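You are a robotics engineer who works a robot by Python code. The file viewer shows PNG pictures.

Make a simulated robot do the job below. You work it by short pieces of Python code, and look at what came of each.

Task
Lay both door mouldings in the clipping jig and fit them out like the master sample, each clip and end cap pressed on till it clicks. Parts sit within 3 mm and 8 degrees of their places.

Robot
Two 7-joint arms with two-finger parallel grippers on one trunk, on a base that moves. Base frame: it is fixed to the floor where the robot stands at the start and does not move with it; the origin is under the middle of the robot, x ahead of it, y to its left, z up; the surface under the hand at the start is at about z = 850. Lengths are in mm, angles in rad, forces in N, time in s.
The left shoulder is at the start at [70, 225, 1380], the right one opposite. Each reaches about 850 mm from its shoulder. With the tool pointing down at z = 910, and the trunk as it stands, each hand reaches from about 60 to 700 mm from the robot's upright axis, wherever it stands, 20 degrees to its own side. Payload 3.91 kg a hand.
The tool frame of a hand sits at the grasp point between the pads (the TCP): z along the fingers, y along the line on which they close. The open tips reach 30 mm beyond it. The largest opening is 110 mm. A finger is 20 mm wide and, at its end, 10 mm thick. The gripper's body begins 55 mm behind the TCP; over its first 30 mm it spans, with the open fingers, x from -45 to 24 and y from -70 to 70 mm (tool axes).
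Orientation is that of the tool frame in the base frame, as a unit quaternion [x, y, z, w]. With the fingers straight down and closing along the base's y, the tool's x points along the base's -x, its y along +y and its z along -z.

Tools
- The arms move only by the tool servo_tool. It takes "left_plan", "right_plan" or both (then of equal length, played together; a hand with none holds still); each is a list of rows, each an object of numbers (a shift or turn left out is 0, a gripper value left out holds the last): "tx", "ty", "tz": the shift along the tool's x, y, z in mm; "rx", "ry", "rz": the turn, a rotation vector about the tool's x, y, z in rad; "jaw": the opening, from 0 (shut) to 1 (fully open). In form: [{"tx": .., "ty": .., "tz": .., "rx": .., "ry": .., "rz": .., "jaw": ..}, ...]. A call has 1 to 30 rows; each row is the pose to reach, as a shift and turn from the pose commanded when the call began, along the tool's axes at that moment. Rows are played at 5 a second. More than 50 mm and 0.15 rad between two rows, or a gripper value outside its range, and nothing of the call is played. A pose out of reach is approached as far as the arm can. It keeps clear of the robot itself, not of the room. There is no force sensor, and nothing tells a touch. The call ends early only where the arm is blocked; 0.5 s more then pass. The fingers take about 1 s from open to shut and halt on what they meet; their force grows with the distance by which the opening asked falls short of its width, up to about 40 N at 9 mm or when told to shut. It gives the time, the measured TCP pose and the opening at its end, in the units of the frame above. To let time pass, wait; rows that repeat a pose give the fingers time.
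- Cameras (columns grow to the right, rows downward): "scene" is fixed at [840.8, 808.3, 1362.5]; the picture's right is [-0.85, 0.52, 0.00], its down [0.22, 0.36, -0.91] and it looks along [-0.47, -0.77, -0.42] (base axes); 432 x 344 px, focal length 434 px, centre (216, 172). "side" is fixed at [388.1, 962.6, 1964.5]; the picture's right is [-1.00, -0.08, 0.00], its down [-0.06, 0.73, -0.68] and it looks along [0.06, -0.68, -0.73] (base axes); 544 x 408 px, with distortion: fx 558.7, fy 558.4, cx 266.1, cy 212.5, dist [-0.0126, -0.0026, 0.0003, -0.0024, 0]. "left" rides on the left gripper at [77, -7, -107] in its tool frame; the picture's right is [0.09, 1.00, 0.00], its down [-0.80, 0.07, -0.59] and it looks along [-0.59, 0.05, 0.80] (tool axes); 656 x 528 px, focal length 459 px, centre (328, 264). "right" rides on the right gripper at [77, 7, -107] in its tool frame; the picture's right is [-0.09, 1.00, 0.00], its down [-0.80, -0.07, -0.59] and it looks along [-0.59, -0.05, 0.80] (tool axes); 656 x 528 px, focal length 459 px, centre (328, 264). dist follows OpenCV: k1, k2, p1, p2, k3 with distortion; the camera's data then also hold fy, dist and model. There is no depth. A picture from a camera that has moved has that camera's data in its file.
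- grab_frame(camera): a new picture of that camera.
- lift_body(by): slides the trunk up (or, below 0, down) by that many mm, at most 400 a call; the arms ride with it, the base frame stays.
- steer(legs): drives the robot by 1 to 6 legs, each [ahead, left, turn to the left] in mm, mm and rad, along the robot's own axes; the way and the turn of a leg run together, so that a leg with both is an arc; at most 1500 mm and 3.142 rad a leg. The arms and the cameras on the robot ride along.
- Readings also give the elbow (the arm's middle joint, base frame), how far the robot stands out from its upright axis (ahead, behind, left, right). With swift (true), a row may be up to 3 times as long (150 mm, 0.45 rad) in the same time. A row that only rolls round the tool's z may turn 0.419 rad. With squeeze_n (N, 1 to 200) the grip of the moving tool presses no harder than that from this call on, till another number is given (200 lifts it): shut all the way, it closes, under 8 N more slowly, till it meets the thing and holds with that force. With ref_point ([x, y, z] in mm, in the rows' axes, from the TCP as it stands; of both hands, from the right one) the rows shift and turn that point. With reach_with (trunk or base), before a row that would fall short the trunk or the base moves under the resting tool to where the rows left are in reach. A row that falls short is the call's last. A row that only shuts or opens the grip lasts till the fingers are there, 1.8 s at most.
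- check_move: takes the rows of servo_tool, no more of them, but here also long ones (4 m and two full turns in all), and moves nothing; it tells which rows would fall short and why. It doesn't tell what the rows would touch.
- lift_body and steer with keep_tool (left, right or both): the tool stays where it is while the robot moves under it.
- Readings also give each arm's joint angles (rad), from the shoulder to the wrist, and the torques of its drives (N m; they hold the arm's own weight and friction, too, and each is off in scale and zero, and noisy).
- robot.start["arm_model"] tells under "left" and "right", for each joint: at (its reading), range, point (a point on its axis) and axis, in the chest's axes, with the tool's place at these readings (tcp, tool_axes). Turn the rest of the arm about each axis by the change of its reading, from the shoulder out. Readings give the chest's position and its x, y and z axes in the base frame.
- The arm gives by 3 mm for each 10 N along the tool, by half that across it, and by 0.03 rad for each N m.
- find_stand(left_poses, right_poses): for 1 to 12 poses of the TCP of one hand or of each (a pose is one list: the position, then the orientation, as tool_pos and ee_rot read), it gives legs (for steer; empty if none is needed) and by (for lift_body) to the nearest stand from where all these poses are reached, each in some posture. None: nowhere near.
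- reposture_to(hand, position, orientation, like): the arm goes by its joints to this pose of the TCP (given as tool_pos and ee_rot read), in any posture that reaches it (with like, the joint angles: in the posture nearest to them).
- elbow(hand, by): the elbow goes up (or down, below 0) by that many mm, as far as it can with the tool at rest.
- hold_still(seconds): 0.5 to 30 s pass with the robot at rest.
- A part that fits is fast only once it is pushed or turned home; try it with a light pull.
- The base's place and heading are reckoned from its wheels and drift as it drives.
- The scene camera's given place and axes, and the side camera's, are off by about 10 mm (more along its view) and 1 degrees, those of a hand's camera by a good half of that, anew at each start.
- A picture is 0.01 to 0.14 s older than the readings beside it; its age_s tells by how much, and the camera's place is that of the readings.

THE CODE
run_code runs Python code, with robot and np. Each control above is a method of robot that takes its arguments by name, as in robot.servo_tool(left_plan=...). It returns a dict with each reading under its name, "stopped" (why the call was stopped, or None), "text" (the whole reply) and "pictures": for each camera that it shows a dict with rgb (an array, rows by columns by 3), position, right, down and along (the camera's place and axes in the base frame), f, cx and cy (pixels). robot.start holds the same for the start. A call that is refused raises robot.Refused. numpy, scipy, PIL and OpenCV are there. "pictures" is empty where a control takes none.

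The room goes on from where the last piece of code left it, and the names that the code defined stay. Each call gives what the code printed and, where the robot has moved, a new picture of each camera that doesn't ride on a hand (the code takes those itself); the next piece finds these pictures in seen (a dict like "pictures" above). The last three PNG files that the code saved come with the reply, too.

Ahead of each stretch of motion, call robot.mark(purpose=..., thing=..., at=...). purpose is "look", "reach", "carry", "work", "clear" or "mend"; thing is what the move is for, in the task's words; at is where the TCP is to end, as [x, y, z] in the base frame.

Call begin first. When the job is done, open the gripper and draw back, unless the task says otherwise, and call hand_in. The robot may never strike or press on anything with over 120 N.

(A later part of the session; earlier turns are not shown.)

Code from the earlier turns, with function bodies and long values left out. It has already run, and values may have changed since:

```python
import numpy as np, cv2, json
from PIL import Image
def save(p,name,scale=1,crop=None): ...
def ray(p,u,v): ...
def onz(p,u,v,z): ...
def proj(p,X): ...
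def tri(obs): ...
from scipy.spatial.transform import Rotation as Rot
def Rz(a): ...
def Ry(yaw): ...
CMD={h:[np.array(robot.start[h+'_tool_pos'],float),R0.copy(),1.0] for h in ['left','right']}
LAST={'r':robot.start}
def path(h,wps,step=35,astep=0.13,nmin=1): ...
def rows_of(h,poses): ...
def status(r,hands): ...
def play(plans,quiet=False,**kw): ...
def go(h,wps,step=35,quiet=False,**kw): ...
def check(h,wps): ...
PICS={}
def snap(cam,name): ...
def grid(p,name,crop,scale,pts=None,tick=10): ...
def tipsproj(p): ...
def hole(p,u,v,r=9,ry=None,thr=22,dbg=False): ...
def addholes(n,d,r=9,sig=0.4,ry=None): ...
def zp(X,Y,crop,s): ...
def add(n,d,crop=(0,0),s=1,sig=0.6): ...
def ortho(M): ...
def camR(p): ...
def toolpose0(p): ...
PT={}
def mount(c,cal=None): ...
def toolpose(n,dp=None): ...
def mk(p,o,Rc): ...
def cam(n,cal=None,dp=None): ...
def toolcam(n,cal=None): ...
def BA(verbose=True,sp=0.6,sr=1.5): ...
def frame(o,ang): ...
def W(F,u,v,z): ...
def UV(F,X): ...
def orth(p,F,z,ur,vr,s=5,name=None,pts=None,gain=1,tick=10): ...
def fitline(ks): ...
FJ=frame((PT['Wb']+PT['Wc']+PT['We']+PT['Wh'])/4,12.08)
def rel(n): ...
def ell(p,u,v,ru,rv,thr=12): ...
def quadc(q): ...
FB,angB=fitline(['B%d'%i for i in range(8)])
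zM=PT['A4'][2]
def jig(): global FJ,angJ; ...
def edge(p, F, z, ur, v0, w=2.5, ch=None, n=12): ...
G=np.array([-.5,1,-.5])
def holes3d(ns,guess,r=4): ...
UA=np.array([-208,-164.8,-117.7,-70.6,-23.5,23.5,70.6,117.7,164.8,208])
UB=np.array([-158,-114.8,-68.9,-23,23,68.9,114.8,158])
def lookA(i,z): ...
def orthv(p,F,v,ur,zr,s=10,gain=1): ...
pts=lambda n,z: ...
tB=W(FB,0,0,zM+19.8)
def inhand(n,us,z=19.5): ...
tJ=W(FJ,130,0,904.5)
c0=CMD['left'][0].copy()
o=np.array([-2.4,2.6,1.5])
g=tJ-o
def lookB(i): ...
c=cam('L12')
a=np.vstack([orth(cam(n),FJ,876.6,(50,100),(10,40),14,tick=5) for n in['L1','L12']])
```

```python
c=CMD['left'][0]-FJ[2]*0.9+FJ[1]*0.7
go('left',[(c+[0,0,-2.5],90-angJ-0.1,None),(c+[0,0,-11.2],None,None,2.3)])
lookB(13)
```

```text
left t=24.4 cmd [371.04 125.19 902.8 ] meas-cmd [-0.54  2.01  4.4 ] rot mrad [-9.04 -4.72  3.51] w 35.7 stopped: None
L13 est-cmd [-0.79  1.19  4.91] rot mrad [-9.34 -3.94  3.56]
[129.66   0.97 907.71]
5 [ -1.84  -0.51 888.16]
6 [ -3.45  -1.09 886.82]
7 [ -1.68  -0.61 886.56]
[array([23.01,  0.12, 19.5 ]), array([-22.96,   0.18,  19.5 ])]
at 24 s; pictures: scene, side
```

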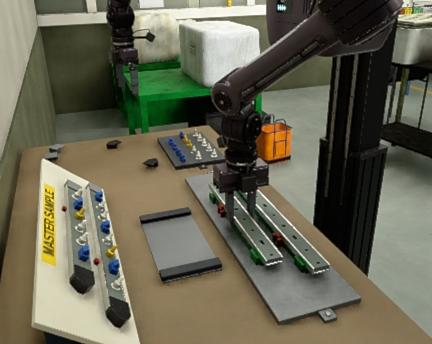

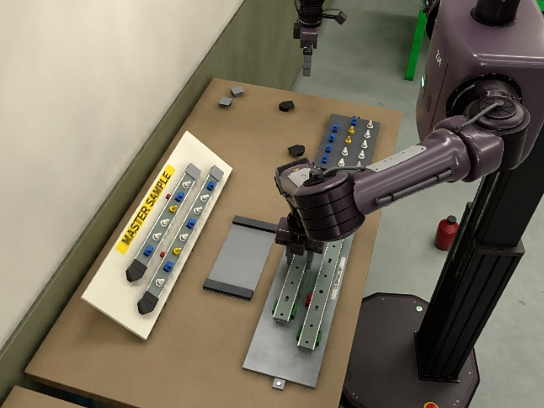

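```python
c=cam('L13')
print(UV(FJ,onz(c,*hole(PICS['L13'],*proj(c,W(FJ,154,-70.5,885.2)),14,10),885.2)))
a=np.vstack([orth(cam(n),FJ,876.6,(60,100),(10,40),16,tick=5) for n in['L12','L13']]);Image.fromarray(a).save('a.png')
Image.fromarray(np.hstack([grid(PICS[n],None,(225,0,295,70),9) for n in['L12','L13']])).save('b.png')
Image.fromarray(np.hstack([grid(PICS[n],None,(205,190,245,230),12) for n in['C10','C12','C13']])).save('c.png')
```

```text
[153.32 -68.72 885.2 ]
at 24 s; pictures: a.png, b.png, c.png
```

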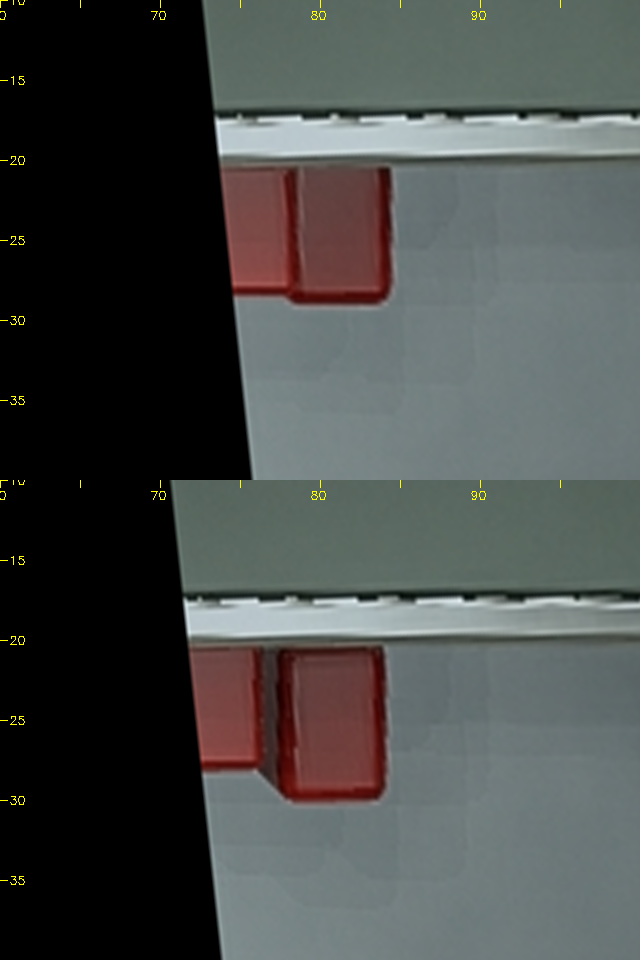

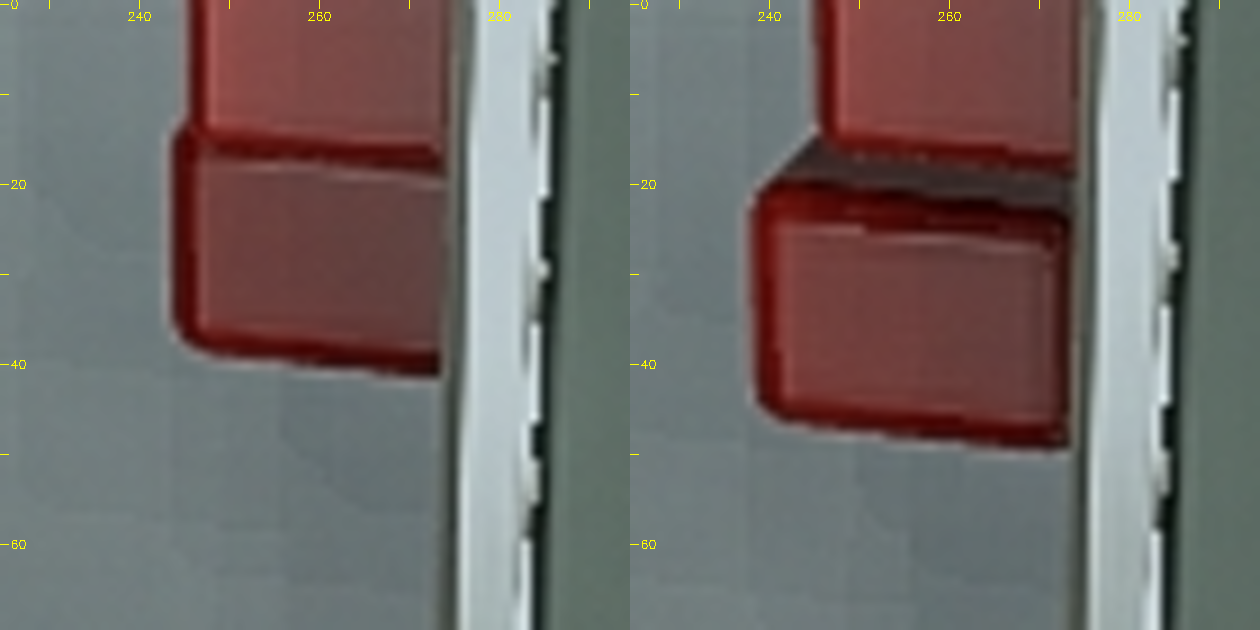

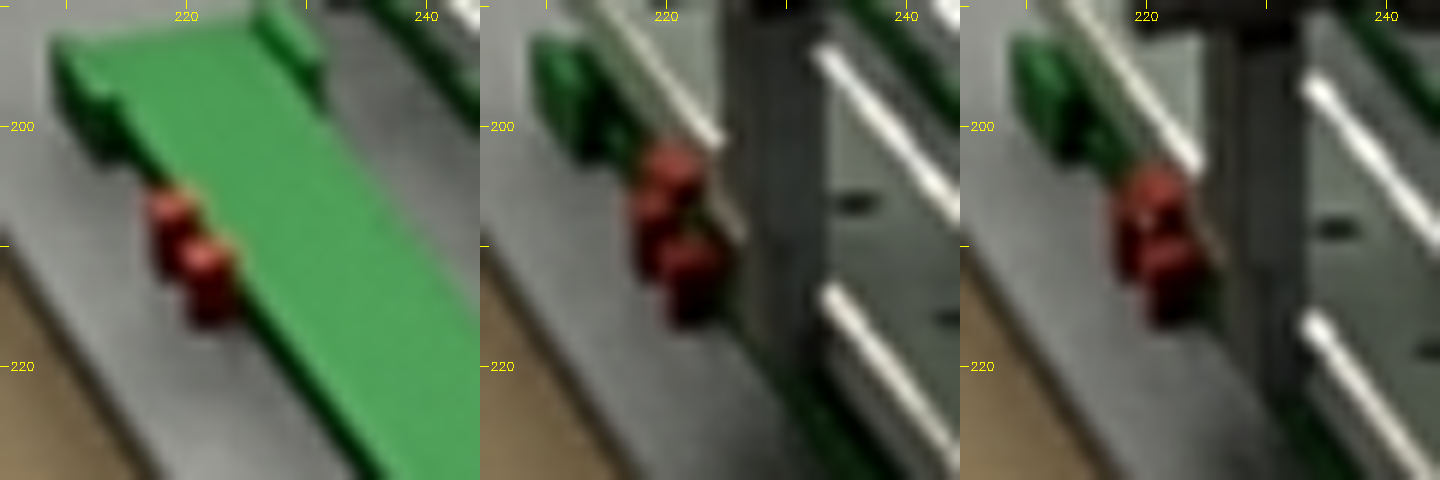

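```python
robot.mark(purpose='mend',thing='short door moulding',at=tJ.tolist())
c=CMD['left'][0].copy();c2=c+FJ[1]*1.5
go('left',[(c+[0,0,4],None,None),(c2+[0,0,4],None,None),(c2+[0,0,-0.3],None,None,2.2)])
lookB(14)
Image.fromarray(np.hstack([grid(PICS[n],None,(225,0,295,70),9) for n in['L13','L14']])).save('b.png')
```

```text
left t=25.6 cmd [371.36 126.66 902.5 ] meas-cmd [-1.36  1.74  3.5 ] rot mrad [7.18 0.65 0.69] w 35.6 stopped: None
L14 est-cmd [-1.88  1.56  3.44] rot mrad [7.46 0.02 1.22]
[131.3   -0.17 905.94]
5 [  0.62  -0.54 885.93]
6 [  0.51  -0.77 885.89]
7 [  0.33  -0.77 885.24]
[array([22.67,  0.13, 19.5 ]), array([-22.92,   0.16,  19.5 ])]
at 26 s; pictures: scene, side, b.png
```

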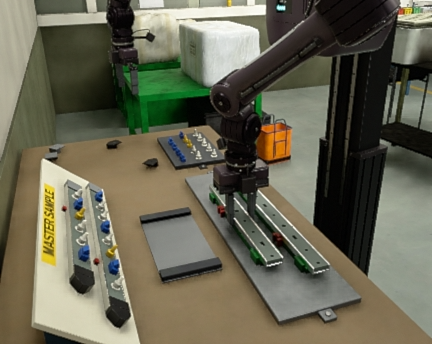

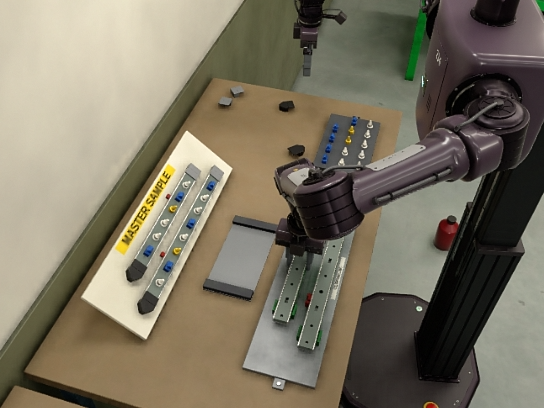

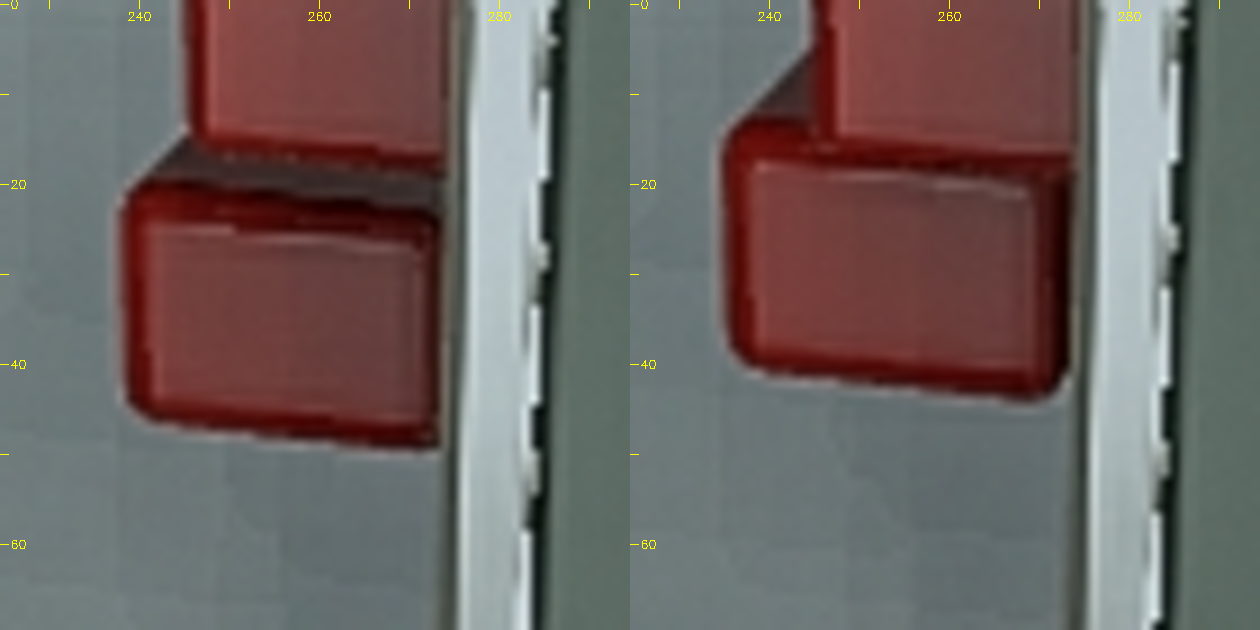

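```python
def check2(L,Rr):
    n=max(len(L),len(Rr));L=L+[L[-1]]*(n-len(L));Rr=Rr+[Rr[-1]]*(n-len(Rr))
    f=lambda h,w:rows_of(h,[(np.array(a[0],float),Ry(a[1]),CMD[h][2]) for a in w])
    r=robot.check_move(left_plan=f('left',L),right_plan=f('right',Rr));print(r['text'])
c=CMD['left'][0]
for park in[([170,540,1060],78),([220,600,1060],78)]:
  for yaw in[78,-12]:
    print(park,yaw)
    check2([(c+[0,0,80],78),([300,380,1040],78),park],[([330,-430,1040],yaw/2),([250,-380,1000],yaw),([250,-380,1000],yaw),([170,-430,895],yaw),([320,-270,895],yaw),([320,-270,960],yaw),(W(FJ,-90,-70,915),yaw),(W(FJ,130,-70,915),yaw),(W(FJ,295,-70,915),yaw),(W(FJ,355,-70,910),yaw),(W(FJ,305,0,910),yaw),(W(FJ,305,0,960),yaw),([300,-300,960],yaw),([200,-400,900],yaw)])
```

```text
([170, 540, 1060], 78) 78
right hand would fall short: row 9, 10, 11, 12, 13 (row 9: the arm would meet the robot's body; short by 144.0 mm and 0.0 rad; another posture of the arm reaches the last pose; with reach_with the robot looks for a place from which the rows are in reach)
([170, 540, 1060], 78) -12
right hand would fall short: row 7, 8, 9, 10, 11, 12, 13, 14 (row 7: joint 5, 7 at its end (1 is at the shoulder); short by 62.0 mm and 0.0 rad; another posture of the arm reaches the last pose; with reach_with the robot looks for a place from which the rows are in reach)
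([220, 600, 1060], 78) 78
right hand would fall short: row 9, 10, 11, 12, 13 (row 9: the arm would meet the robot's body; short by 144.0 mm and 0.0 rad; another posture of the arm reaches the last pose; with reach_with the robot looks for a place from which the rows are in reach)
([220, 600, 1060], 78) -12
right hand would fall short: row 7, 8, 9, 10, 11, 12, 13, 14 (row 7: joint 5, 7 at its end (1 is at the shoulder); short by 62.0 mm and 0.0 rad; another posture of the arm reaches the last pose; with reach_with the robot looks for a place from which the rows are in reach)
at 26 s; pictures: scene, side
```

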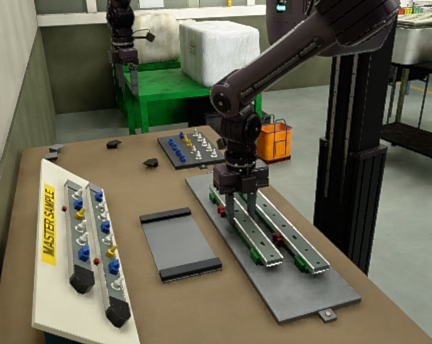

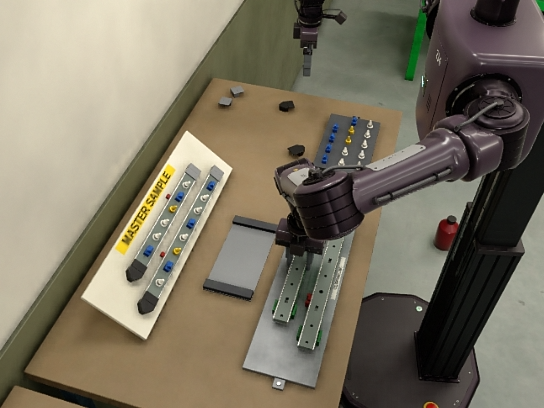

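```python
c=CMD['left'][0].copy()
robot.mark(purpose='clear',thing='short door moulding',at=[190,560,1060])
go('left',[(c+[0,0,1.5],None,None),(c+[0,0,1.5],None,0.47),(c+[0,0,20],None,None,19),(c+[0,10,70],None,None,30),([330,300,1040],78,None,42),([205,535,1060],78,None,42),([190,560,1060],78,None,15)])
snap('side','S15');snap('scene','C15')
for k,X in holes3d(['S15','C15'],{i:W(FJ,130.4+UB[i],-0.7,885.2) for i in range(8)}).items(): print('B',k,UV(FJ,X)-[130+UB[k],0,0])
for k,X in holes3d(['S15','C15'],{i:W(FJ,129.3+UA[i],-70.7,885.2) for i in range(10)}).items(): print('A',k,UV(FJ,X)-[130+UA[k],-70,0])
print(LAST['r']['text'])
grid(PICS['C15'],'a.png',(190,160,350,290),7)
grid(PICS['S15'],'b.png',(260,100,390,370),4)
```

```text
left t=32.5 cmd [ 190.  560. 1060.] meas-cmd [-3.4 -0.5  2.7] rot mrad [-1.26  1.55 -3.13] w 51.8 stopped: None
B 0 [  0.91  -0.32 885.73]
B 1 [  0.27  -0.62 885.49]
B 2 [ -0.14  -0.51 885.5 ]
B 3 [  0.78  -0.66 885.93]
B 4 [  0.6   -0.59 885.77]
B 5 [  0.84  -0.57 885.64]
B 6 [ -3.04  -1.33 884.14]
B 7 [  0.31  -0.64 885.33]
A 0 [ -0.14  -0.53 886.64]
A 1 [ -1.41  -0.67 885.46]
A 2 [ -1.4   -0.75 884.85]
A 4 [ -1.56  -0.89 885.24]
A 5 [ -0.33  -0.69 885.65]
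A 6 [ -0.61  -0.64 885.3 ]
A 7 [ -3.52  -1.43 884.3 ]
A 8 [ -0.28  -0.84 885.43]
A 9 [ -1.04  -0.84 884.95]
t: 32.5
left_tool_pos: [186.6, 559.5, 1062.7]
left_ee_rot: [-0.628, 0.778, 0.0, -0.001]
left_grip_width: 51.8
left_joint angles: [-0.309, 2.454, -1.136, 2.066, 0.023, 0.333, -3.014]
left_joint torques: [4.77, 13.05, -0.84, -2.56, -0.12, -0.01, 0.01]
left_elbow: [145.3, 428.5, 1589.2]
right_tool_pos: [378.8, -492.5, 1075.0]
right_ee_rot: [0.0, 1.0, 0.001, -0.001]
right_grip_width: 110.3
right_joint angles: [-0.281, 1.7, 0.042, 1.761, -1.311, 0.077, 1.792]
right_joint torques: [11.71, 10.11, 7.43, -0.29, -0.03, 0.04, 0.0]
right_elbow: [98.9, -522.6, 1410.2]
left joints allow a turn about the tool's z of: [0.0, -6.283]
trunk travel left (down, up): [-875.0, 65.0]
robot x, y, heading: [-1.1, -1.0, -0.003]
stands out: [423.0, 265.0, 607.0, 584.0]
chest position: [3.0, -0.2, 1379.3]
chest axes: [[1.0, 0.0, -0.0023], [0.0, 1.0, 0.0], [0.0023, 0.0, 1.0]]
at 33 s; pictures: scene, side, a.png, b.png
```

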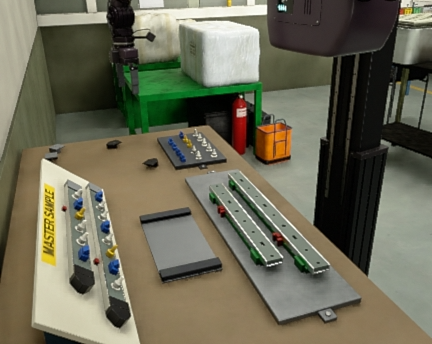

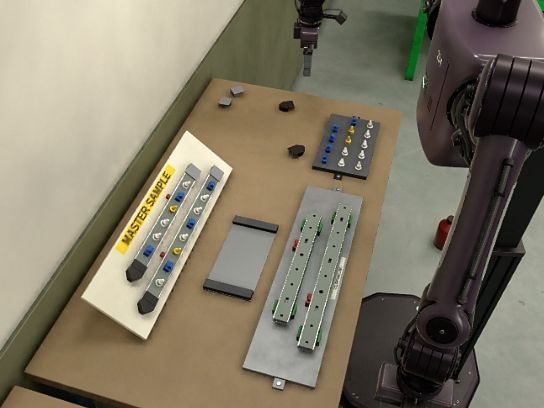

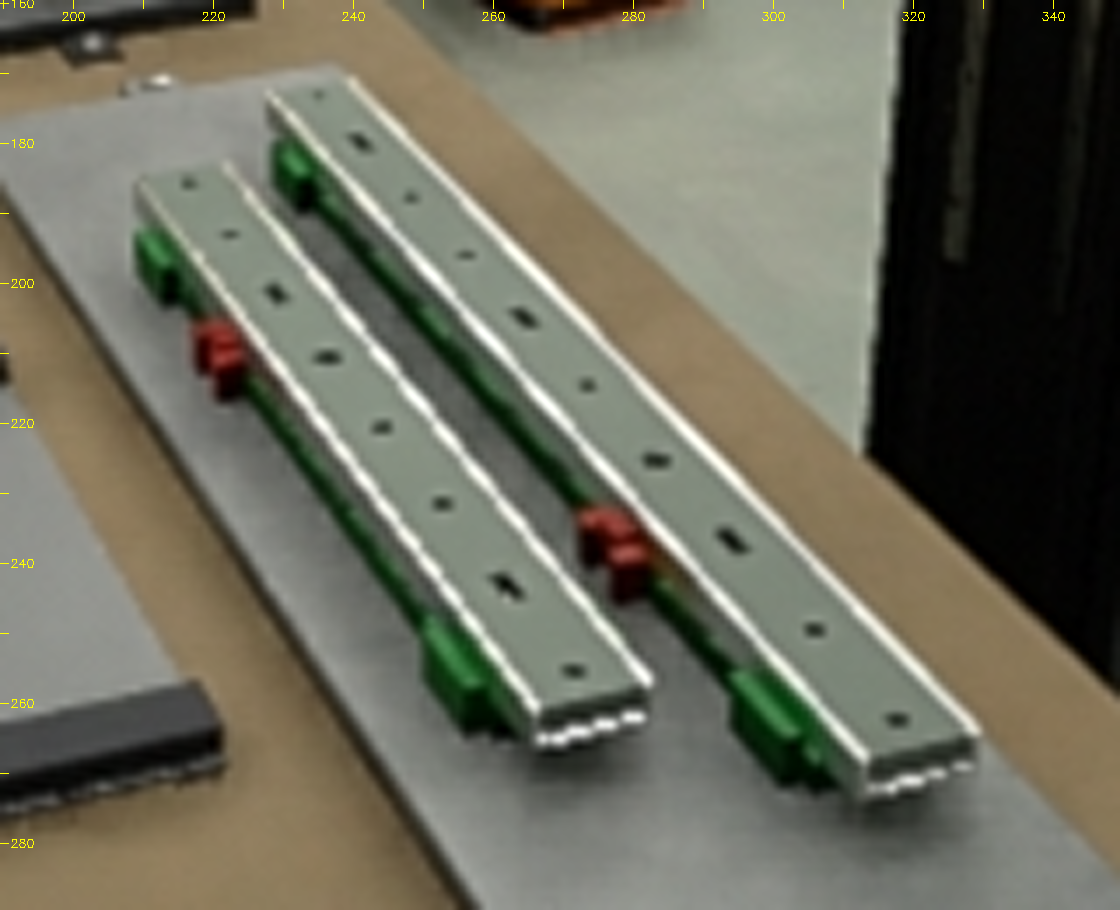

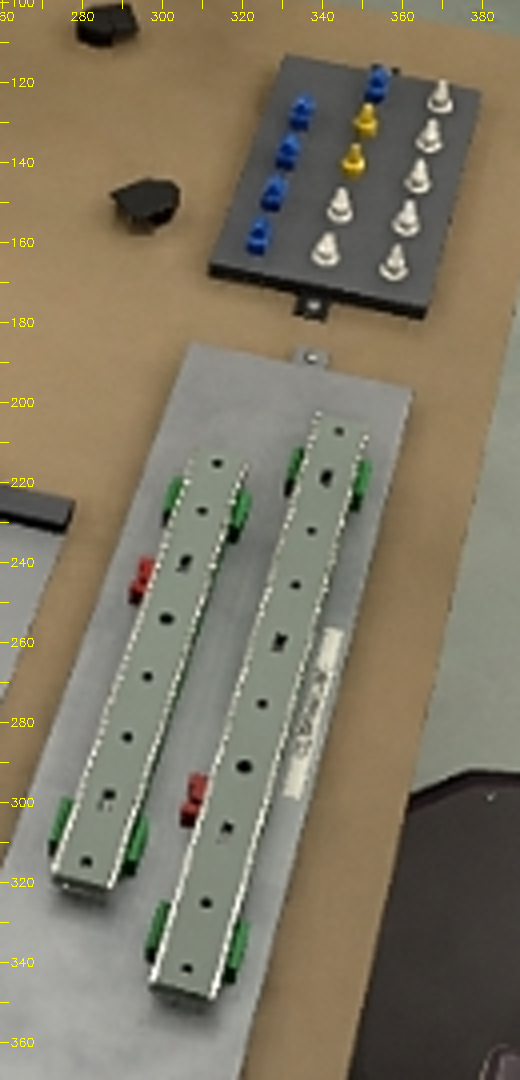

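```python
def pose(p,yaw): return list(map(float,p))+Rot.from_matrix(Ry(yaw)).as_quat().tolist()
for yaw in[78,-12,35,120,168]:
    ps=[pose([170,-430,895],yaw),pose([320,-270,895],yaw),pose(W(FJ,-90,-70,915),yaw),pose(W(FJ,295,-70,915),yaw),pose(W(FJ,355,-70,910),yaw),pose(W(FJ,305,0,910),yaw)]
    print(yaw,robot.find_stand(right_poses=ps)['text'])
for yaw in[78,60,100,120,168]:
    print(yaw)
    check('right',[([330,-430,1040],yaw/2),([250,-380,1000],yaw),([250,-380,940],yaw)]+[(W(FJ,u,-70,930),yaw) for u in[-90,0,100,150,200,250,300,355]])
    check('right',[([330,-430,1040],yaw/2),([250,-380,1000],yaw),([250,-380,940],yaw)]+[(W(FJ,u,0,930),yaw) for u in[-90,0,100,150,200,250,305]])
```

```text
78 legs: [[75.0, 225.0, 0.0]]
by: 0.0
-12 legs: [[75.0, 225.0, 0.0]]
by: 0.0
35 legs: [[75.0, 225.0, 0.0]]
by: 0.0
120 legs: [[75.0, 225.0, 0.0]]
by: 0.0
168 legs: [[75.0, 225.0, 0.0]]
by: 0.0
78
right hand would fall short: row 8, 9, 10, 11 (row 8: the arm would meet the robot's body; short by 50.0 mm and 0.0 rad; no clear posture reaches the last pose from here; it does with the base 0.0 mm ahead and 200.0 to the left and the trunk moved by -150.0; with reach_with the robot looks for a place from which the rows are in reach)
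right hand would fall short: row 8, 9, 10 (row 8: the arm would meet the robot's body; short by 36.0 mm and 0.0 rad; no clear posture reaches the last pose from here; it does with the base 141.0 mm ahead and 141.0 to the left and the trunk moved by -150.0; with reach_with the robot looks for a place from which the rows are in reach)
60
right hand would fall short: row 8, 9, 10, 11 (row 8: the arm would meet the robot's body; short by 48.0 mm and 0.0 rad; no clear posture reaches the last pose from here; it does with the base 0.0 mm ahead and 200.0 to the left; with reach_with the robot looks for a place from which the rows are in reach)
right hand would fall short: row 8, 9, 10 (row 8: the arm would meet the robot's body; short by 34.0 mm and 0.0 rad; no clear posture reaches the last pose from here; it does with the base 141.0 mm ahead and 141.0 to the left; with reach_with the robot looks for a place from which the rows are in reach)
100
right hand would fall short: row 8, 9, 10, 11 (row 8: the arm would meet the robot's body; short by 47.0 mm and 0.0 rad; no clear posture reaches the last pose from here; it does with the base 0.0 mm ahead and 200.0 to the left and the trunk moved by -150.0; with reach_with the robot looks for a place from which the rows are in reach)
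right hand would fall short: row 8, 9, 10 (row 8: the arm would meet the robot's body; short by 35.0 mm and 0.0 rad; no clear posture reaches the last pose from here; it does with the base 0.0 mm ahead and 200.0 to the left; with reach_with the robot looks for a place from which the rows are in reach)
120
right hand would fall short: row 8, 9, 10, 11 (row 8: the arm would meet the robot's body; short by 49.0 mm and 0.0 rad; no clear posture reaches the last pose from here; it does with the base 0.0 mm ahead and 200.0 to the left; with reach_with the robot looks for a place from which the rows are in reach)
right hand would fall short: row 8, 9, 10 (row 8: the arm would meet the robot's body; short by 35.0 mm and 0.0 rad; no clear posture reaches the last pose from here; it does with the base 141.0 mm ahead and 141.0 to the left; with reach_with the robot looks for a place from which the rows are in reach)
168
right hand would fall short: row 8, 9, 10, 11 (row 8: the arm would meet the robot's body; short by 48.0 mm and 0.0 rad; no clear posture reaches the last pose from here; it does with the base 0.0 mm ahead and 200.0 to the left; with reach_with the robot looks for a place from which the rows are in reach)
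right hand would fall short: row 8, 9, 10 (row 8: the arm would meet the robot's body; short by 37.0 mm and 0.0 rad; no clear posture reaches the last pose from here; it does with the base 141.0 mm ahead and 141.0 to the left; with reach_with the robot looks for a place from which the rows are in reach)
at 33 s; pictures: scene, side
```

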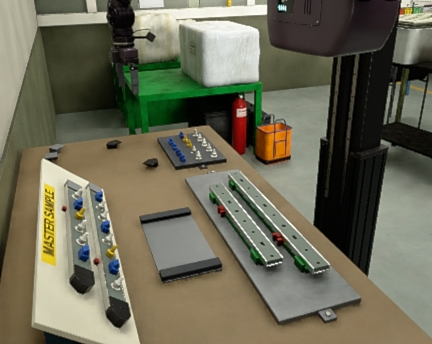

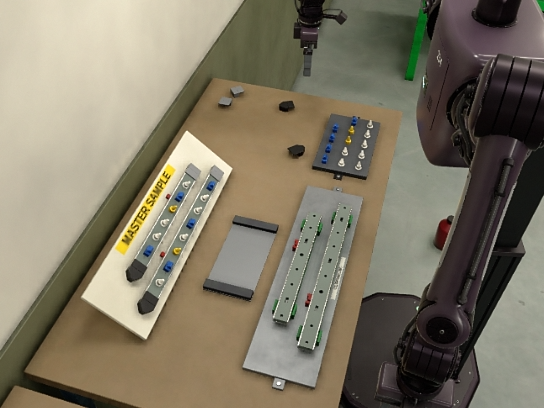

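```python
import io,contextlib
def vcheck(wps,th,dz,shift=(0,0)):
    ps=[(Rz(-th)@(np.array(w[0],float)-[shift[0],shift[1],dz]),Rz(-th)@Ry(w[1]),1.0) for w in wps]
    return robot.check_move(right_plan=rows_of('right',ps))['text'][:150]
for th in[20,28,35,42]:
  for dz in[0,-80,-150]:
    for yaw in[78,-12]:
        a=[([330,-400,980],(yaw+th)/2),([250,-380,960],yaw),([170,-430,895],yaw),([320,-270,895],yaw)]+[(W(FJ,u,-70,930),yaw) for u in[-90,100,200,300,355]]+[(W(FJ,305,0,910),yaw),(W(FJ,0,0,950),yaw),([200,-400,900],yaw)]
        print(th,dz,yaw,vcheck(a,th,dz))
    print('   caps',vcheck([([550,-500,960],th),([647,-549,885],th),([616,-614,885],th)],th,dz))
```

```text
20 0 78 right hand would fall short: row 8, 9, 10 (row 8: the arm would meet the robot's body; short by 21.0 mm and 0.0 rad; another posture of the arm reache
20 0 -12 right hand would fall short: row 5, 6, 7, 8, 9, 10, 11, 12 (row 5: joint 5, 7 at its end (1 is at the shoulder); short by 41.0 mm and 0.0 rad; another
   caps right hand would fall short: row 2, 3 (row 2: joint 1 at its end (1 is at the shoulder); short by 119.0 mm and 0.0 rad; the last pose is in reach with
20 -80 78 right hand would fall short: row 8, 9, 10, 12 (row 8: the arm would meet the robot's body; short by 11.0 mm and 0.0 rad; another posture of the arm re
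20 -80 -12 right hand would fall short: row 5, 6, 7, 8, 9, 10, 11, 12 (row 5: joint 4, 7 at its end (1 is at the shoulder); short by 114.0 mm and 0.0 rad; anothe
   caps right hand would fall short: row 2, 3 (row 2: joint 1 at its end (1 is at the shoulder); short by 63.0 mm and 0.0 rad; the last pose is in reach with 
20 -150 78 right hand would fall short: row 2, 3, 4, 5, 6, 7, 8, 9, 10, 12 (row 2: joint 2, 4 at its end (1 is at the shoulder); short by 15.0 mm and 0.087 rad; 
20 -150 -12 right hand would fall short: row 2, 3, 4, 5, 6, 7, 8, 9, 10, 11, 12 (row 2: joint 2, 4, 5 at its end (1 is at the shoulder); short by 10.0 mm and 0.03
   caps right hand would fall short: row 2, 3 (row 2: joint 1 at its end (1 is at the shoulder); short by 23.0 mm and 0.0 rad; another posture of the arm reac
28 0 78 right hand would fall short: row 9, 10 (row 9: the arm would meet the robot's body; short by 28.0 mm and 0.0 rad; another posture of the arm reaches t
28 0 -12 right hand would fall short: row 5, 6, 7, 8, 9, 10, 11, 12 (row 5: joint 5, 7 at its end (1 is at the shoulder); short by 22.0 mm and 0.0 rad; another
   caps right hand would fall short: row 2, 3 (row 2: the arm is stretched; short by 22.0 mm and 0.0 rad; the last pose is in reach with the trunk moved by -1
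28 -80 78 right hand would fall short: row 5, 6, 7, 8, 9, 12 (row 5: joint 4 at its end (1 is at the shoulder); short by 146.0 mm and 0.0 rad; another posture o
28 -80 -12 right hand would fall short: row 5, 6, 7, 8, 9, 10, 11, 12 (row 5: joint 4 at its end (1 is at the shoulder); short by 146.0 mm and 0.0 rad; another p
   caps right hand would fall short: row 3 (row 3: the arm is stretched; short by 23.0 mm and 0.0 rad; the last pose is in reach with the trunk moved by -50.0
28 -150 78 right hand would fall short: row 2, 3, 4, 5, 6, 7, 8, 9, 10, 11, 12 (row 2: joint 2, 5 at its end (1 is at the shoulder); short by 80.0 mm and 0.419 r
28 -150 -12 right hand would fall short: row 2, 3, 4, 5, 6, 7, 8, 9, 10, 11, 12 (row 2: joint 2, 5 at its end (1 is at the shoulder); short by 80.0 mm and 0.314 r
   caps right hand would fall short: row 2, 3 (row 2: joint 1 at its end (1 is at the shoulder); short by 3.0 mm and 0.0 rad; another posture of the arm reach
35 0 78 every row is in reach
35 0 -12 right hand would fall short: row 6, 7, 8, 9, 10, 11, 12 (row 6: joint 5, 7 at its end (1 is at the shoulder); short by 189.0 mm and 0.0 rad; another p
   caps right hand would fall short: row 2, 3 (row 2: the arm is stretched; short by 22.0 mm and 0.0 rad; the last pose is in reach with the trunk moved by -1
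35 -80 78 right hand would fall short: row 5, 6, 7, 8, 9, 10, 11, 12 (row 5: joint 4 at its end (1 is at the shoulder); short by 157.0 mm and 0.0 rad; another p
35 -80 -12 right hand would fall short: row 5, 6, 7, 8, 9, 10, 11, 12 (row 5: joint 4 at its end (1 is at the shoulder); short by 157.0 mm and 0.0 rad; another p
   caps right hand would fall short: row 2, 3 (row 2: joint 1 at its end (1 is at the shoulder); short by 28.0 mm and 0.0 rad; the last pose is in reach with 
35 -150 78 right hand would fall short: row 1, 2, 3, 4, 5, 6, 7, 8, 9, 10, 11, 12 (row 1: joint 2 at its end (1 is at the shoulder); short by 57.0 mm and 0.052 r
35 -150 -12 right hand would fall short: row 1, 2, 3, 4, 5, 6, 7, 8, 9, 10, 11, 12 (row 1: joint 2 at its end (1 is at the shoulder); short by 57.0 mm and 0.07 ra
   caps right hand would fall short: row 3 (row 3: joint 1 at its end (1 is at the shoulder); short by 22.0 mm and 0.0 rad; another posture of the arm reaches
42 0 78 every row is in reach
42 0 -12 right hand would fall short: row 6, 7, 8, 9, 10, 11, 12 (row 6: joint 5, 7 at its end (1 is at the shoulder); short by 163.0 mm and 0.0 rad; another p
   caps right hand would fall short: row 2, 3 (row 2: the arm is stretched; short by 28.0 mm and 0.0 rad; the last pose is in reach with the trunk moved by -1
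42 -80 78 right hand would fall short: row 5, 6, 7, 8, 9, 10, 11, 12 (row 5: joint 4 at its end (1 is at the shoulder); short by 161.0 mm and 0.0 rad; another p
42 -80 -12 right hand would fall short: row 5, 6, 7, 8, 9, 10, 11, 12 (row 5: joint 4 at its end (1 is at the shoulder); short by 159.0 mm and 0.0 rad; another p
   caps right hand would fall short: row 3 (row 3: the arm is stretched; short by 51.0 mm and 0.0 rad; the last pose is in reach with the trunk moved by -100.
42 -150 78 right hand would fall short: row 1, 2, 3, 4, 5, 6, 7, 8, 9, 10, 11, 12 (row 1: joint 2 at its end (1 is at the shoulder); short by 123.0 mm and 0.087 
42 -150 -12 right hand would fall short: row 1, 2, 3, 4, 5, 6, 7, 8, 9, 10, 11, 12 (row 1: joint 2 at its end (1 is at the shoulder); short by 123.0 mm and 0.14 r
   caps every row is in reach
at 33 s; pictures: scene, side
```

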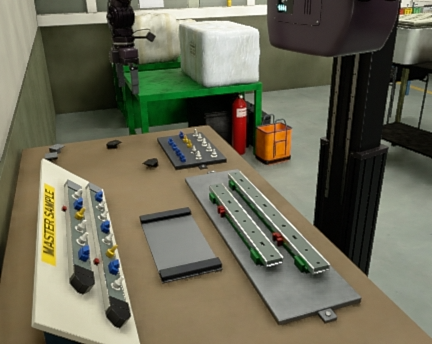

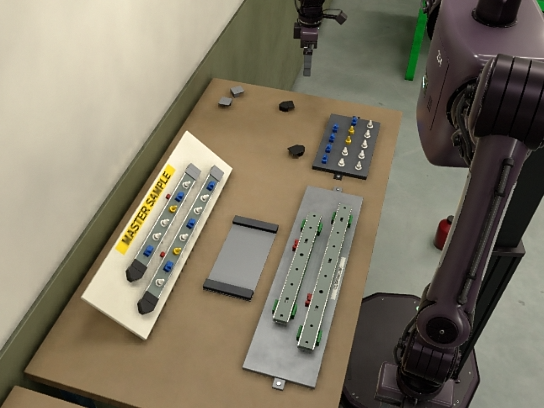

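```python
snap('right','R1');rel('R0');rel('R1')
a=grid(PICS['R1'],None,(205,295,345,365),9)
b=np.hstack([grid(PICS['R1'],None,(245,112,325,197),7),grid(PICS['R1'],None,(556,22,656,122),7)[:595]])
Image.fromarray(np.vstack([a,b])).save('a.png')
a=np.hstack([grid(PICS['S15'],None,(210,80,310,165),7),grid(PICS['C15'],None,(35,130,135,172),7)[:,:700].repeat(1,0) if False else np.zeros((595,0,3),np.uint8)])
b=grid(PICS['C15'],None,(35,130,175,175),7)
Image.fromarray(np.vstack([np.hstack([a,np.zeros((595,280,3),np.uint8)]),b])).save('b.png')
Image.fromarray(np.hstack([grid(PICS['C15'],None,(55,170,145,335),6),grid(PICS['S15'],None,(115,155,235,320),6)])).save('c.png')
```

```text
R0 est-cmd [ 0.4  -0.11  0.18] rot mrad [ 0.18  1.91 -0.41]
R1 est-cmd [-0.08  1.12  1.55] rot mrad [ 1.65  2.46 -0.6 ]
at 33 s; pictures: a.png, b.png, c.png
```

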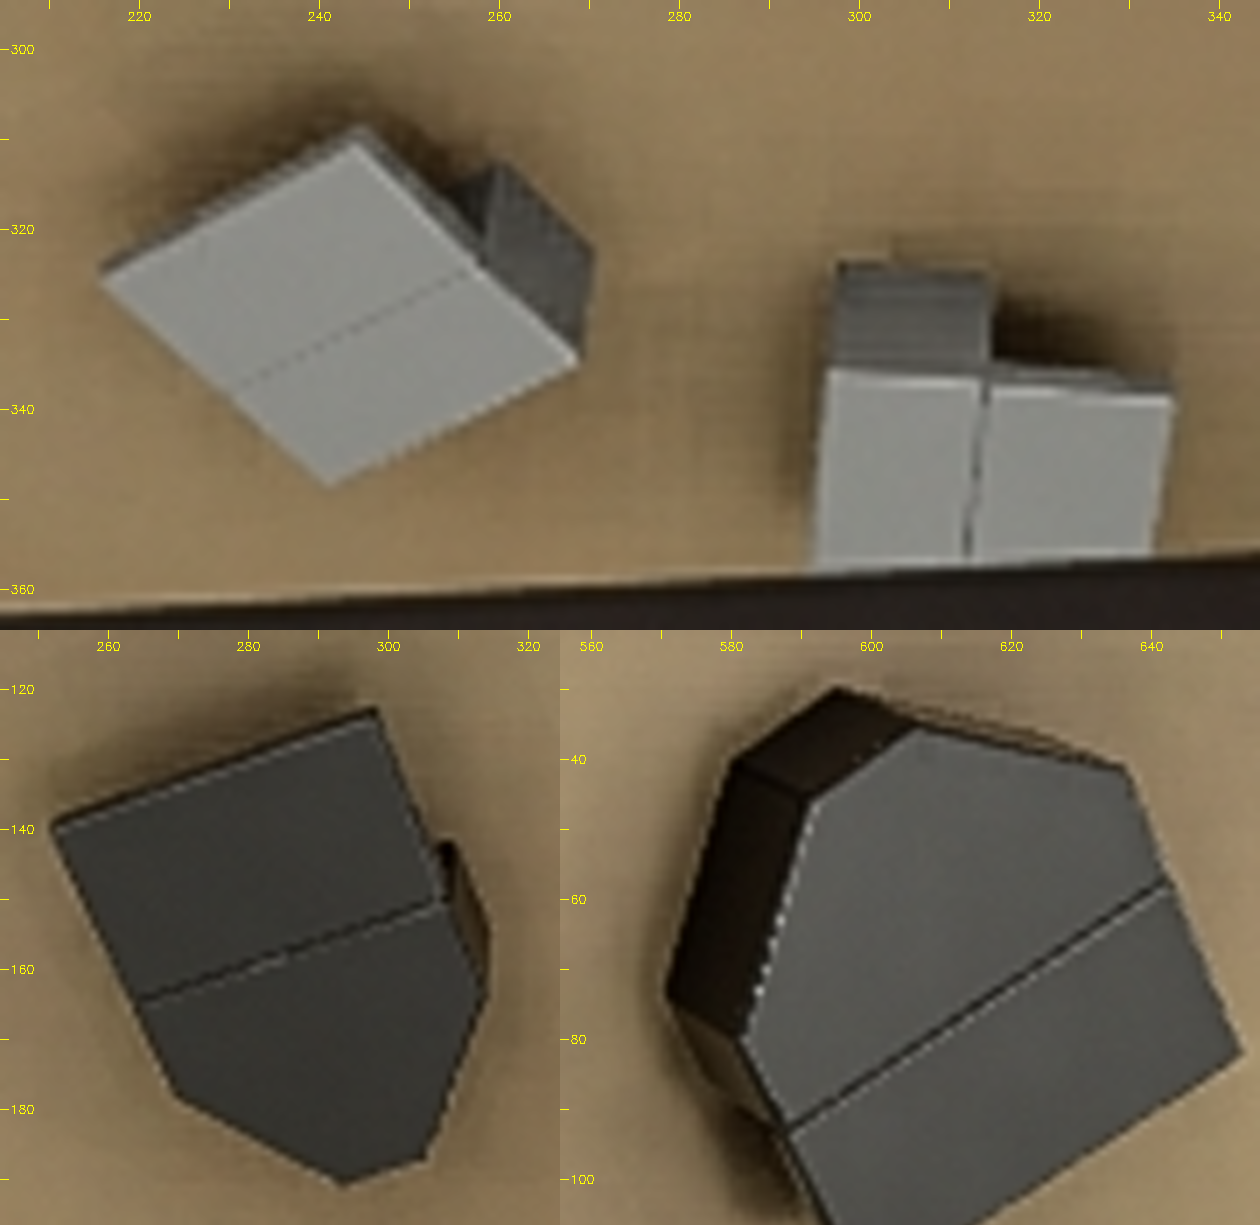

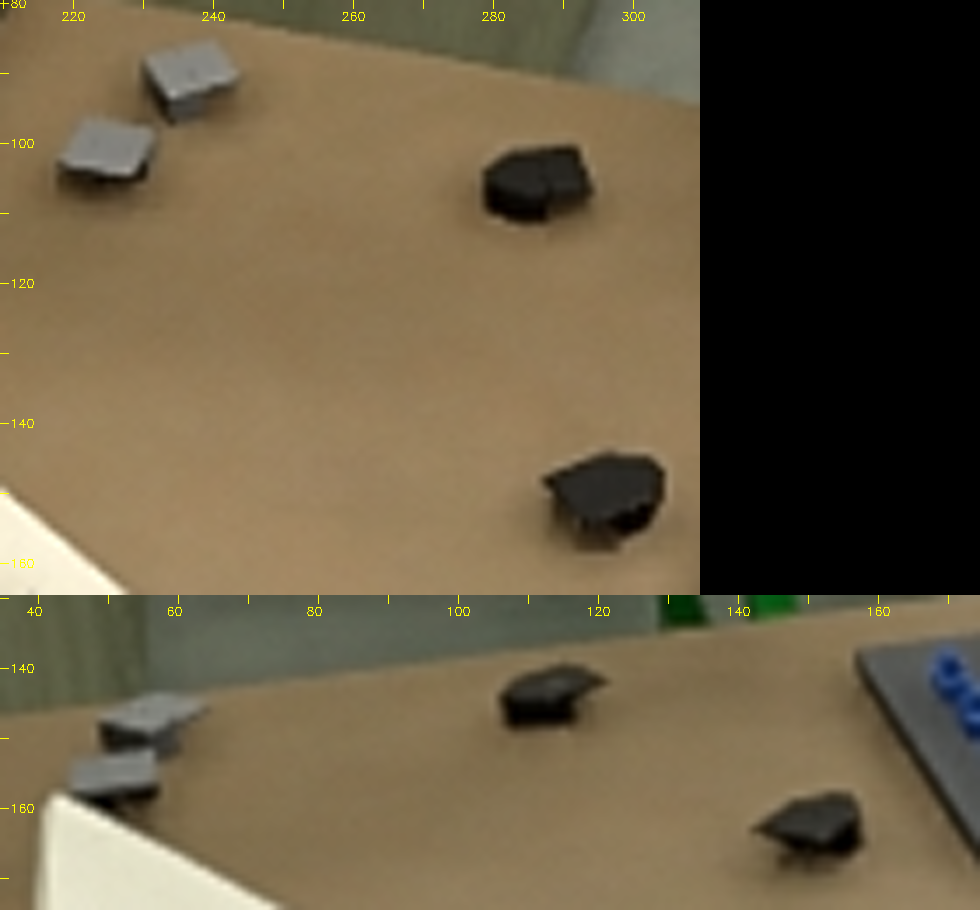

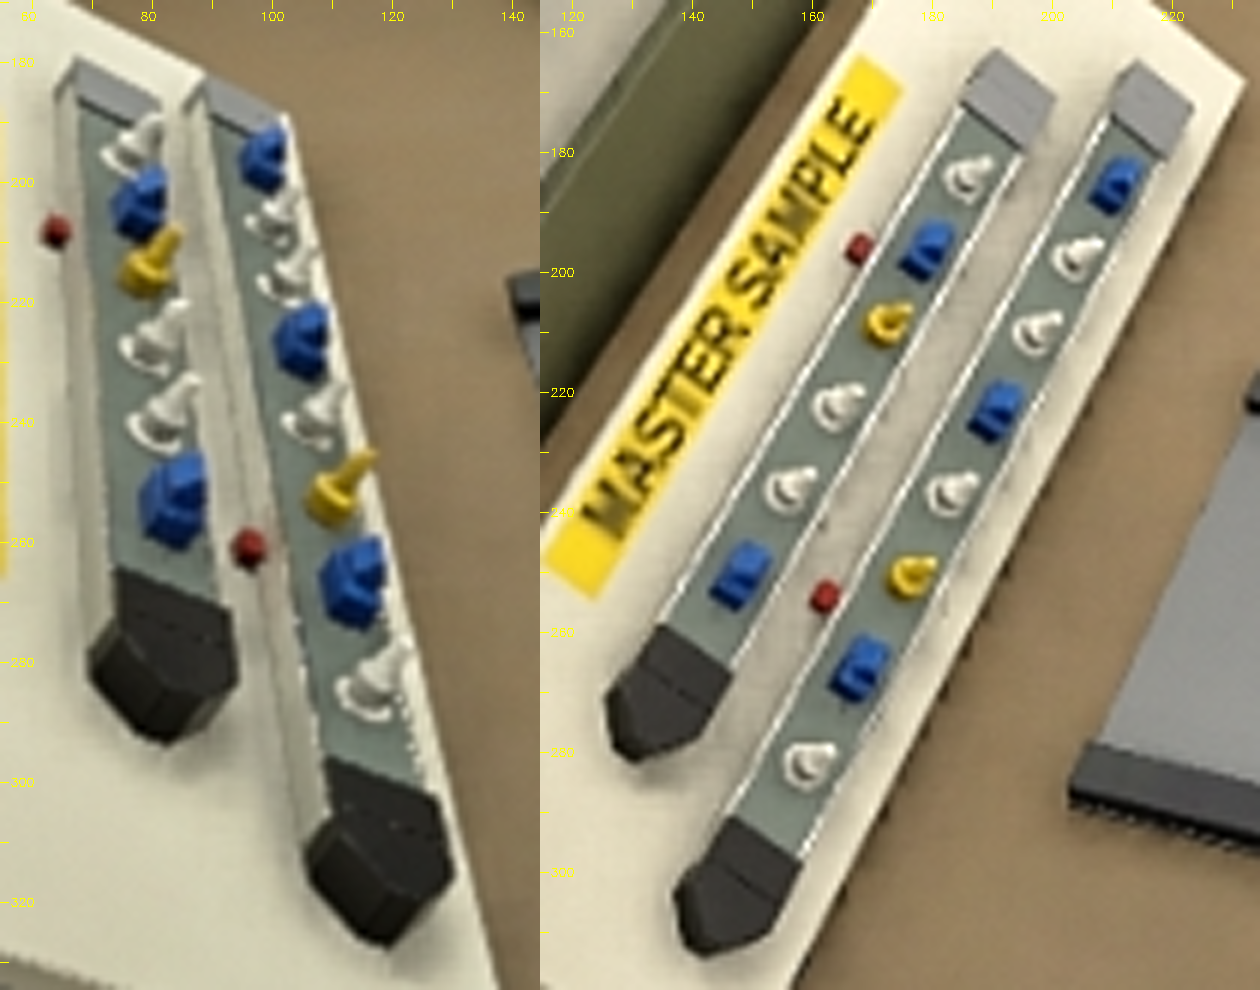

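```python
c=cam('R1')
def P9(X,Y): return zp(X,Y,(205,295),9)
def P7(X,Y): return zp(X,Y-630,(245,112),7)
def P7b(X,Y): return zp(X-560,Y-630,(556,22),7)
for z in[866]:
    for n,pts in dict(G2=[P9(*q) for q in[(100,280),(357,140),(580,360),(330,490),(483,262),(228,392)]],G1=[P9(*q) for q in[(829,367),(1174,397),(987,377)]],
        K2=[P7(*q) for q in[(51,829),(376,714),(445,901),(135,1003),(487,995),(176,1098),(345,1188),(427,1158)]],K1=[P7b(*q) for q in[(1245,1051),(1168,882),(788,1130),(1127,770),(742,1040),(920,727),(811,800)]]).items():
        print(n,[onz(c,*q,z)[:2].round(1).tolist() for q in pts])
print('bottom G2',[onz(c,*P9(*q),850).round(1) for q in[(500,162),(595,252)]],'G1',[onz(c,*P9(*q),850).round(1) for q in[(838,260),(996,274)]])
cl=cam('L0')
print('K1 from L0',[onz(cl,*zp(*q,(0,0),4),866)[:2].round(1).tolist() for q in[(322,490),(218,558),(250,418),(152,486),(213,372),(108,446),(122,340),(92,358)]])
S=cam('S15')
TR={}
for k,(X,Y) in dict(b0=(258,240),b1=(273,196),b2=(287,154),b3=(301,114),b4=(377,87),y0=(354,166),y1=(366,125),w0=(325,255),w1=(340,211),w2=(394,268),w3=(406,224),w4=(418,181),w5=(430,141),w6=(440,101)).items():
    TR[k]=onz(S,*zp(X,Y,(260,100),4),866);print(k,TR[k],UV(FJ,TR[k]))
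print(tri([(S,*zp(211,264,(260,100),4)),(cl,*zp(453,258,(0,0),4))]))
```

```text
G2 [[595.9, -620.1], [578.6, -589.4], [611.6, -571.8], [629.2, -602.3], [596.6, -579.6], [613.3, -610.2]]
G1 [[614.9, -545.4], [622.4, -509.1], [617.7, -528.8]]
K2 [[419.0, -552.9], [410.0, -518.6], [429.9, -513.9], [438.4, -547.5], [440.6, -510.7], [449.5, -545.0], [461.6, -528.4], [458.8, -519.1]]
K1 [[401.7, -283.0], [385.9, -294.9], [405.6, -323.8], [376.0, -301.5], [396.8, -330.1], [370.9, -320.9], [376.2, -329.0]]
bottom G2 [array([ 597.1, -579.8,  850. ]), array([ 611.2, -571.7,  850. ])] G1 [array([ 614.5, -545.3,  850. ]), array([ 618.1, -528.2,  850. ])]
K1 from L0 [[400.5, -283.3], [420.2, -311.9], [384.9, -296.1], [403.7, -322.9], [375.2, -302.0], [395.0, -330.5], [370.1, -320.6], [374.9, -328.4]]
b0 [ 309.95 -268.55  866.  ] [-269.13   24.92  866.  ]
b1 [ 299.24 -318.68  866.  ] [-320.4    24.98  866.  ]
b2 [ 288.84 -368.49  866.  ] [-371.28   25.27  866.  ]
b3 [ 278.01 -417.87  866.  ] [-421.83   25.05  866.  ]
b4 [ 218.22 -456.96  866.  ] [-472.6  -25.2  866. ]
y0 [ 238.23 -358.77  866.  ] [-372.39  -26.25  866.  ]
y1 [ 227.99 -408.79  866.  ] [-423.45  -25.76  866.  ]
w0 [ 261.26 -256.45  866.  ] [-267.52  -25.22  866.  ]
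w1 [ 249.63 -306.01  866.  ] [-318.42  -26.19  866.  ]
w2 [ 211.67 -246.78  866.  ] [-268.48  -75.74  866.  ]
w3 [ 201.29 -295.68  866.  ] [-318.47  -75.61  866.  ]
w4 [ 190.53 -345.46  866.  ] [-369.4   -75.69  866.  ]
w5 [ 179.47 -393.68  866.  ] [-418.86  -76.38  866.  ]
w6 [ 169.52 -443.65  866.  ] [-469.82  -75.61  866.  ]
(array([ 344.42, -244.31,  862.64]), [array([-0.3, -0.2]), array([ 0.5, -1.3])])
at 33 s; pictures: none, as the robot has not moved
```

```python
def vcheck(wps,th,dz,shift=(0,0)):
    ps=[(Rz(-th)@(np.array(w[0],float)-[shift[0],shift[1],dz]),Rz(-th)@Ry(w[1]),1.0) for w in wps]
    t=robot.check_move(right_plan=rows_of('right',ps))['text']
    return 'OK' if t.startswith('every') else t[29:120]
def up(p,z): return [p[0],p[1],z]
for th,sh,dz in[(38,(0,0),0),(30,(-40,60),0),(30,(-80,80),0),(30,(-80,80),-50),(35,(-100,40),0),(35,(-100,40),-50),(40,(-120,20),-50),(20,(-40,130),0),(20,(-40,130),-50),(10,(10,190),0),(10,(10,190),-50)]:
    s0=Rz(th)@np.array([378,-493,1074])+[sh[0],sh[1],dz]
    st=[(up(s0*.5+np.array([240,-350,0])*.5,1000),(th+78)/2)]
    a=st+[([170,-444,950],78),([170,-444,895],78),([170,-444,950],78),(W(FJ,-35,-70,950),78),(W(FJ,295,-70,950),78),(W(FJ,295,-70,915),78),(W(FJ,-35,-70,950),78),([212,-247,950],78),([212,-247,895],78),([212,-247,950],78),(W(FJ,-35,-70,940),78),(W(FJ,-35,-70,910),78)]
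    b=st+[([434,-531,930],14),([434,-531,885],14),([434,-531,950],14),(W(FJ,0,0,950),78),(W(FJ,300,0,905),78),(W(FJ,352,-70,905),78)]
    c_=st+[([392,-305,960],140),([392,-305,930],214),([392,-305,885],214),([392,-305,950],214),(W(FJ,0,0,950),140),(W(FJ,352,-70,905),78)]
    print(th,sh,dz,'shoulder',UV(FJ,Rz(th)@np.array([70,-225,0])+[sh[0],sh[1],0])[:2],'\n   ',vcheck(a,th,dz,sh),'\n   ',vcheck(b,th,dz,sh),'\n   ',vcheck(c_,th,dz,sh))
```

```text
38 (0, 0) 0 shoulder [-162.19 -116.95] 
    row 5, 6, 9 (row 5: joint 4 at its end (1 is at the shoulder); short by 193.0 mm and 0.0 ra 
    OK 
    OK
30 (-40, 60) 0 shoulder [-141.32 -183.38] 
    OK 
    OK 
    row 3, 4, 5, 6 (row 3: joint 5, 7 at its end (1 is at the shoulder); short by 6.0 mm and 1.
30 (-80, 80) 0 shoulder [-130.16 -226.68] 
    OK 
    OK 
    row 3, 4, 5, 6 (row 3: joint 5, 7 at its end (1 is at the shoulder); short by 6.0 mm and 1.
30 (-80, 80) -50 shoulder [-130.16 -226.68] 
    OK 
    OK 
    row 3, 4, 5, 6 (row 3: joint 5, 7 at its end (1 is at the shoulder); short by 7.0 mm and 1.
35 (-100, 40) 0 shoulder [-155.34 -228.16] 
    OK 
    OK 
    OK
35 (-100, 40) -50 shoulder [-155.34 -228.16] 
    OK 
    OK 
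    row 7 (row 7: joint 1, 2 at its end (1 is at the shoulder); short by 264.0 mm and 0.803 rad
40 (-120, 20) -50 shoulder [-160.18 -235.45] 
    OK 
    OK 
    row 7 (row 7: joint 1, 2 at its end (1 is at the shoulder); short by 243.0 mm and 0.733 rad
20 (-40, 130) 0 shoulder [-106.28 -221.98] 
    OK 
    OK 
    row 3, 4, 5, 6 (row 3: joint 5, 7 at its end (1 is at the shoulder); short by 6.0 mm and 1.
20 (-40, 130) -50 shoulder [-106.28 -221.98] 
    OK 
    OK 
    row 3, 4, 5, 6 (row 3: joint 5, 7 at its end (1 is at the shoulder); short by 7.0 mm and 1.
10 (10, 190) 0 shoulder [ -65.86 -215.04] 
    OK 
    row 3 (row 3: the arm is stretched; short by 23.0 mm and 0.0 rad; another posture of the ar 
    row 3, 4, 5, 6 (row 3: joint 5, 7 at its end (1 is at the shoulder); short by 4.0 mm and 0.
10 (10, 190) -50 shoulder [ -65.86 -215.04] 
    row 5, 6, 9 (row 5: joint 4 at its end (1 is at the shoulder); short by 95.0 mm and 0.0 rad 
    row 5, 6, 7 (row 5: the arm would meet the robot's body; short by 482.0 mm and 0.995 rad; a 
    row 3, 4, 5, 6 (row 3: joint 5, 7 at its end (1 is at the shoulder); short by 5.0 mm and 1.
at 33 s; pictures: scene, side
```

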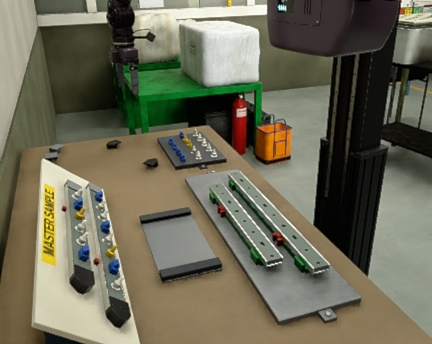

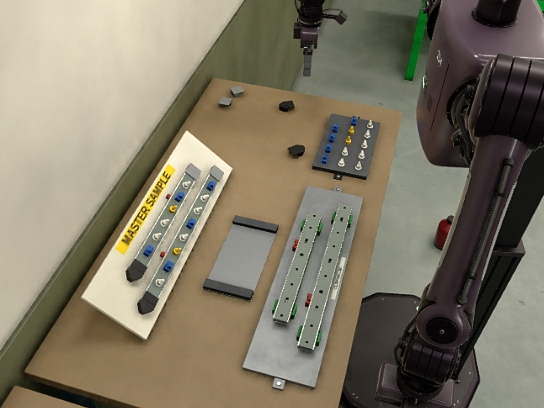

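```python
p=snap('left','L15');save(p,'a.png',1.5)
for X in[(-231,628,1030),(-231,628,0),(-85,340,0),(-100,600,0)]: print(proj(p,np.array(X,float)),proj(cam('S15'),np.array(X,float)))
S=cam('S15');C=cam('C15')
print('board',tri([(S,50+411/3,60+212/3),(C,10+130/4,120+156/4)]),tri([(S,50+95/3,60+712/3),(C,10+88/4,120+815/4)]),onz(S,50+548/3,60+325/3,860),onz(S,50+290/3,60+838/3,860))
```

```text
[1471.96  241.4 ] [666.33 478.79]
[520.24 -19.62] [479.82 593.14]
[ 457.88 -190.7 ] [420.37 486.21]
[459.91 -25.8 ] [434.1  578.38]
board (array([ 699.46, -241.6 ,  968.09]), [array([-0., -0.]), array([0.1, 0. ])]) (array([823.93, 324.62, 967.37]), [array([-0.3, -0.4]), array([0.7, 0.4])]) [ 572.4  -214.88  860.  ] [694.21 352.94 860.  ]
at 33 s; pictures: a.png
```

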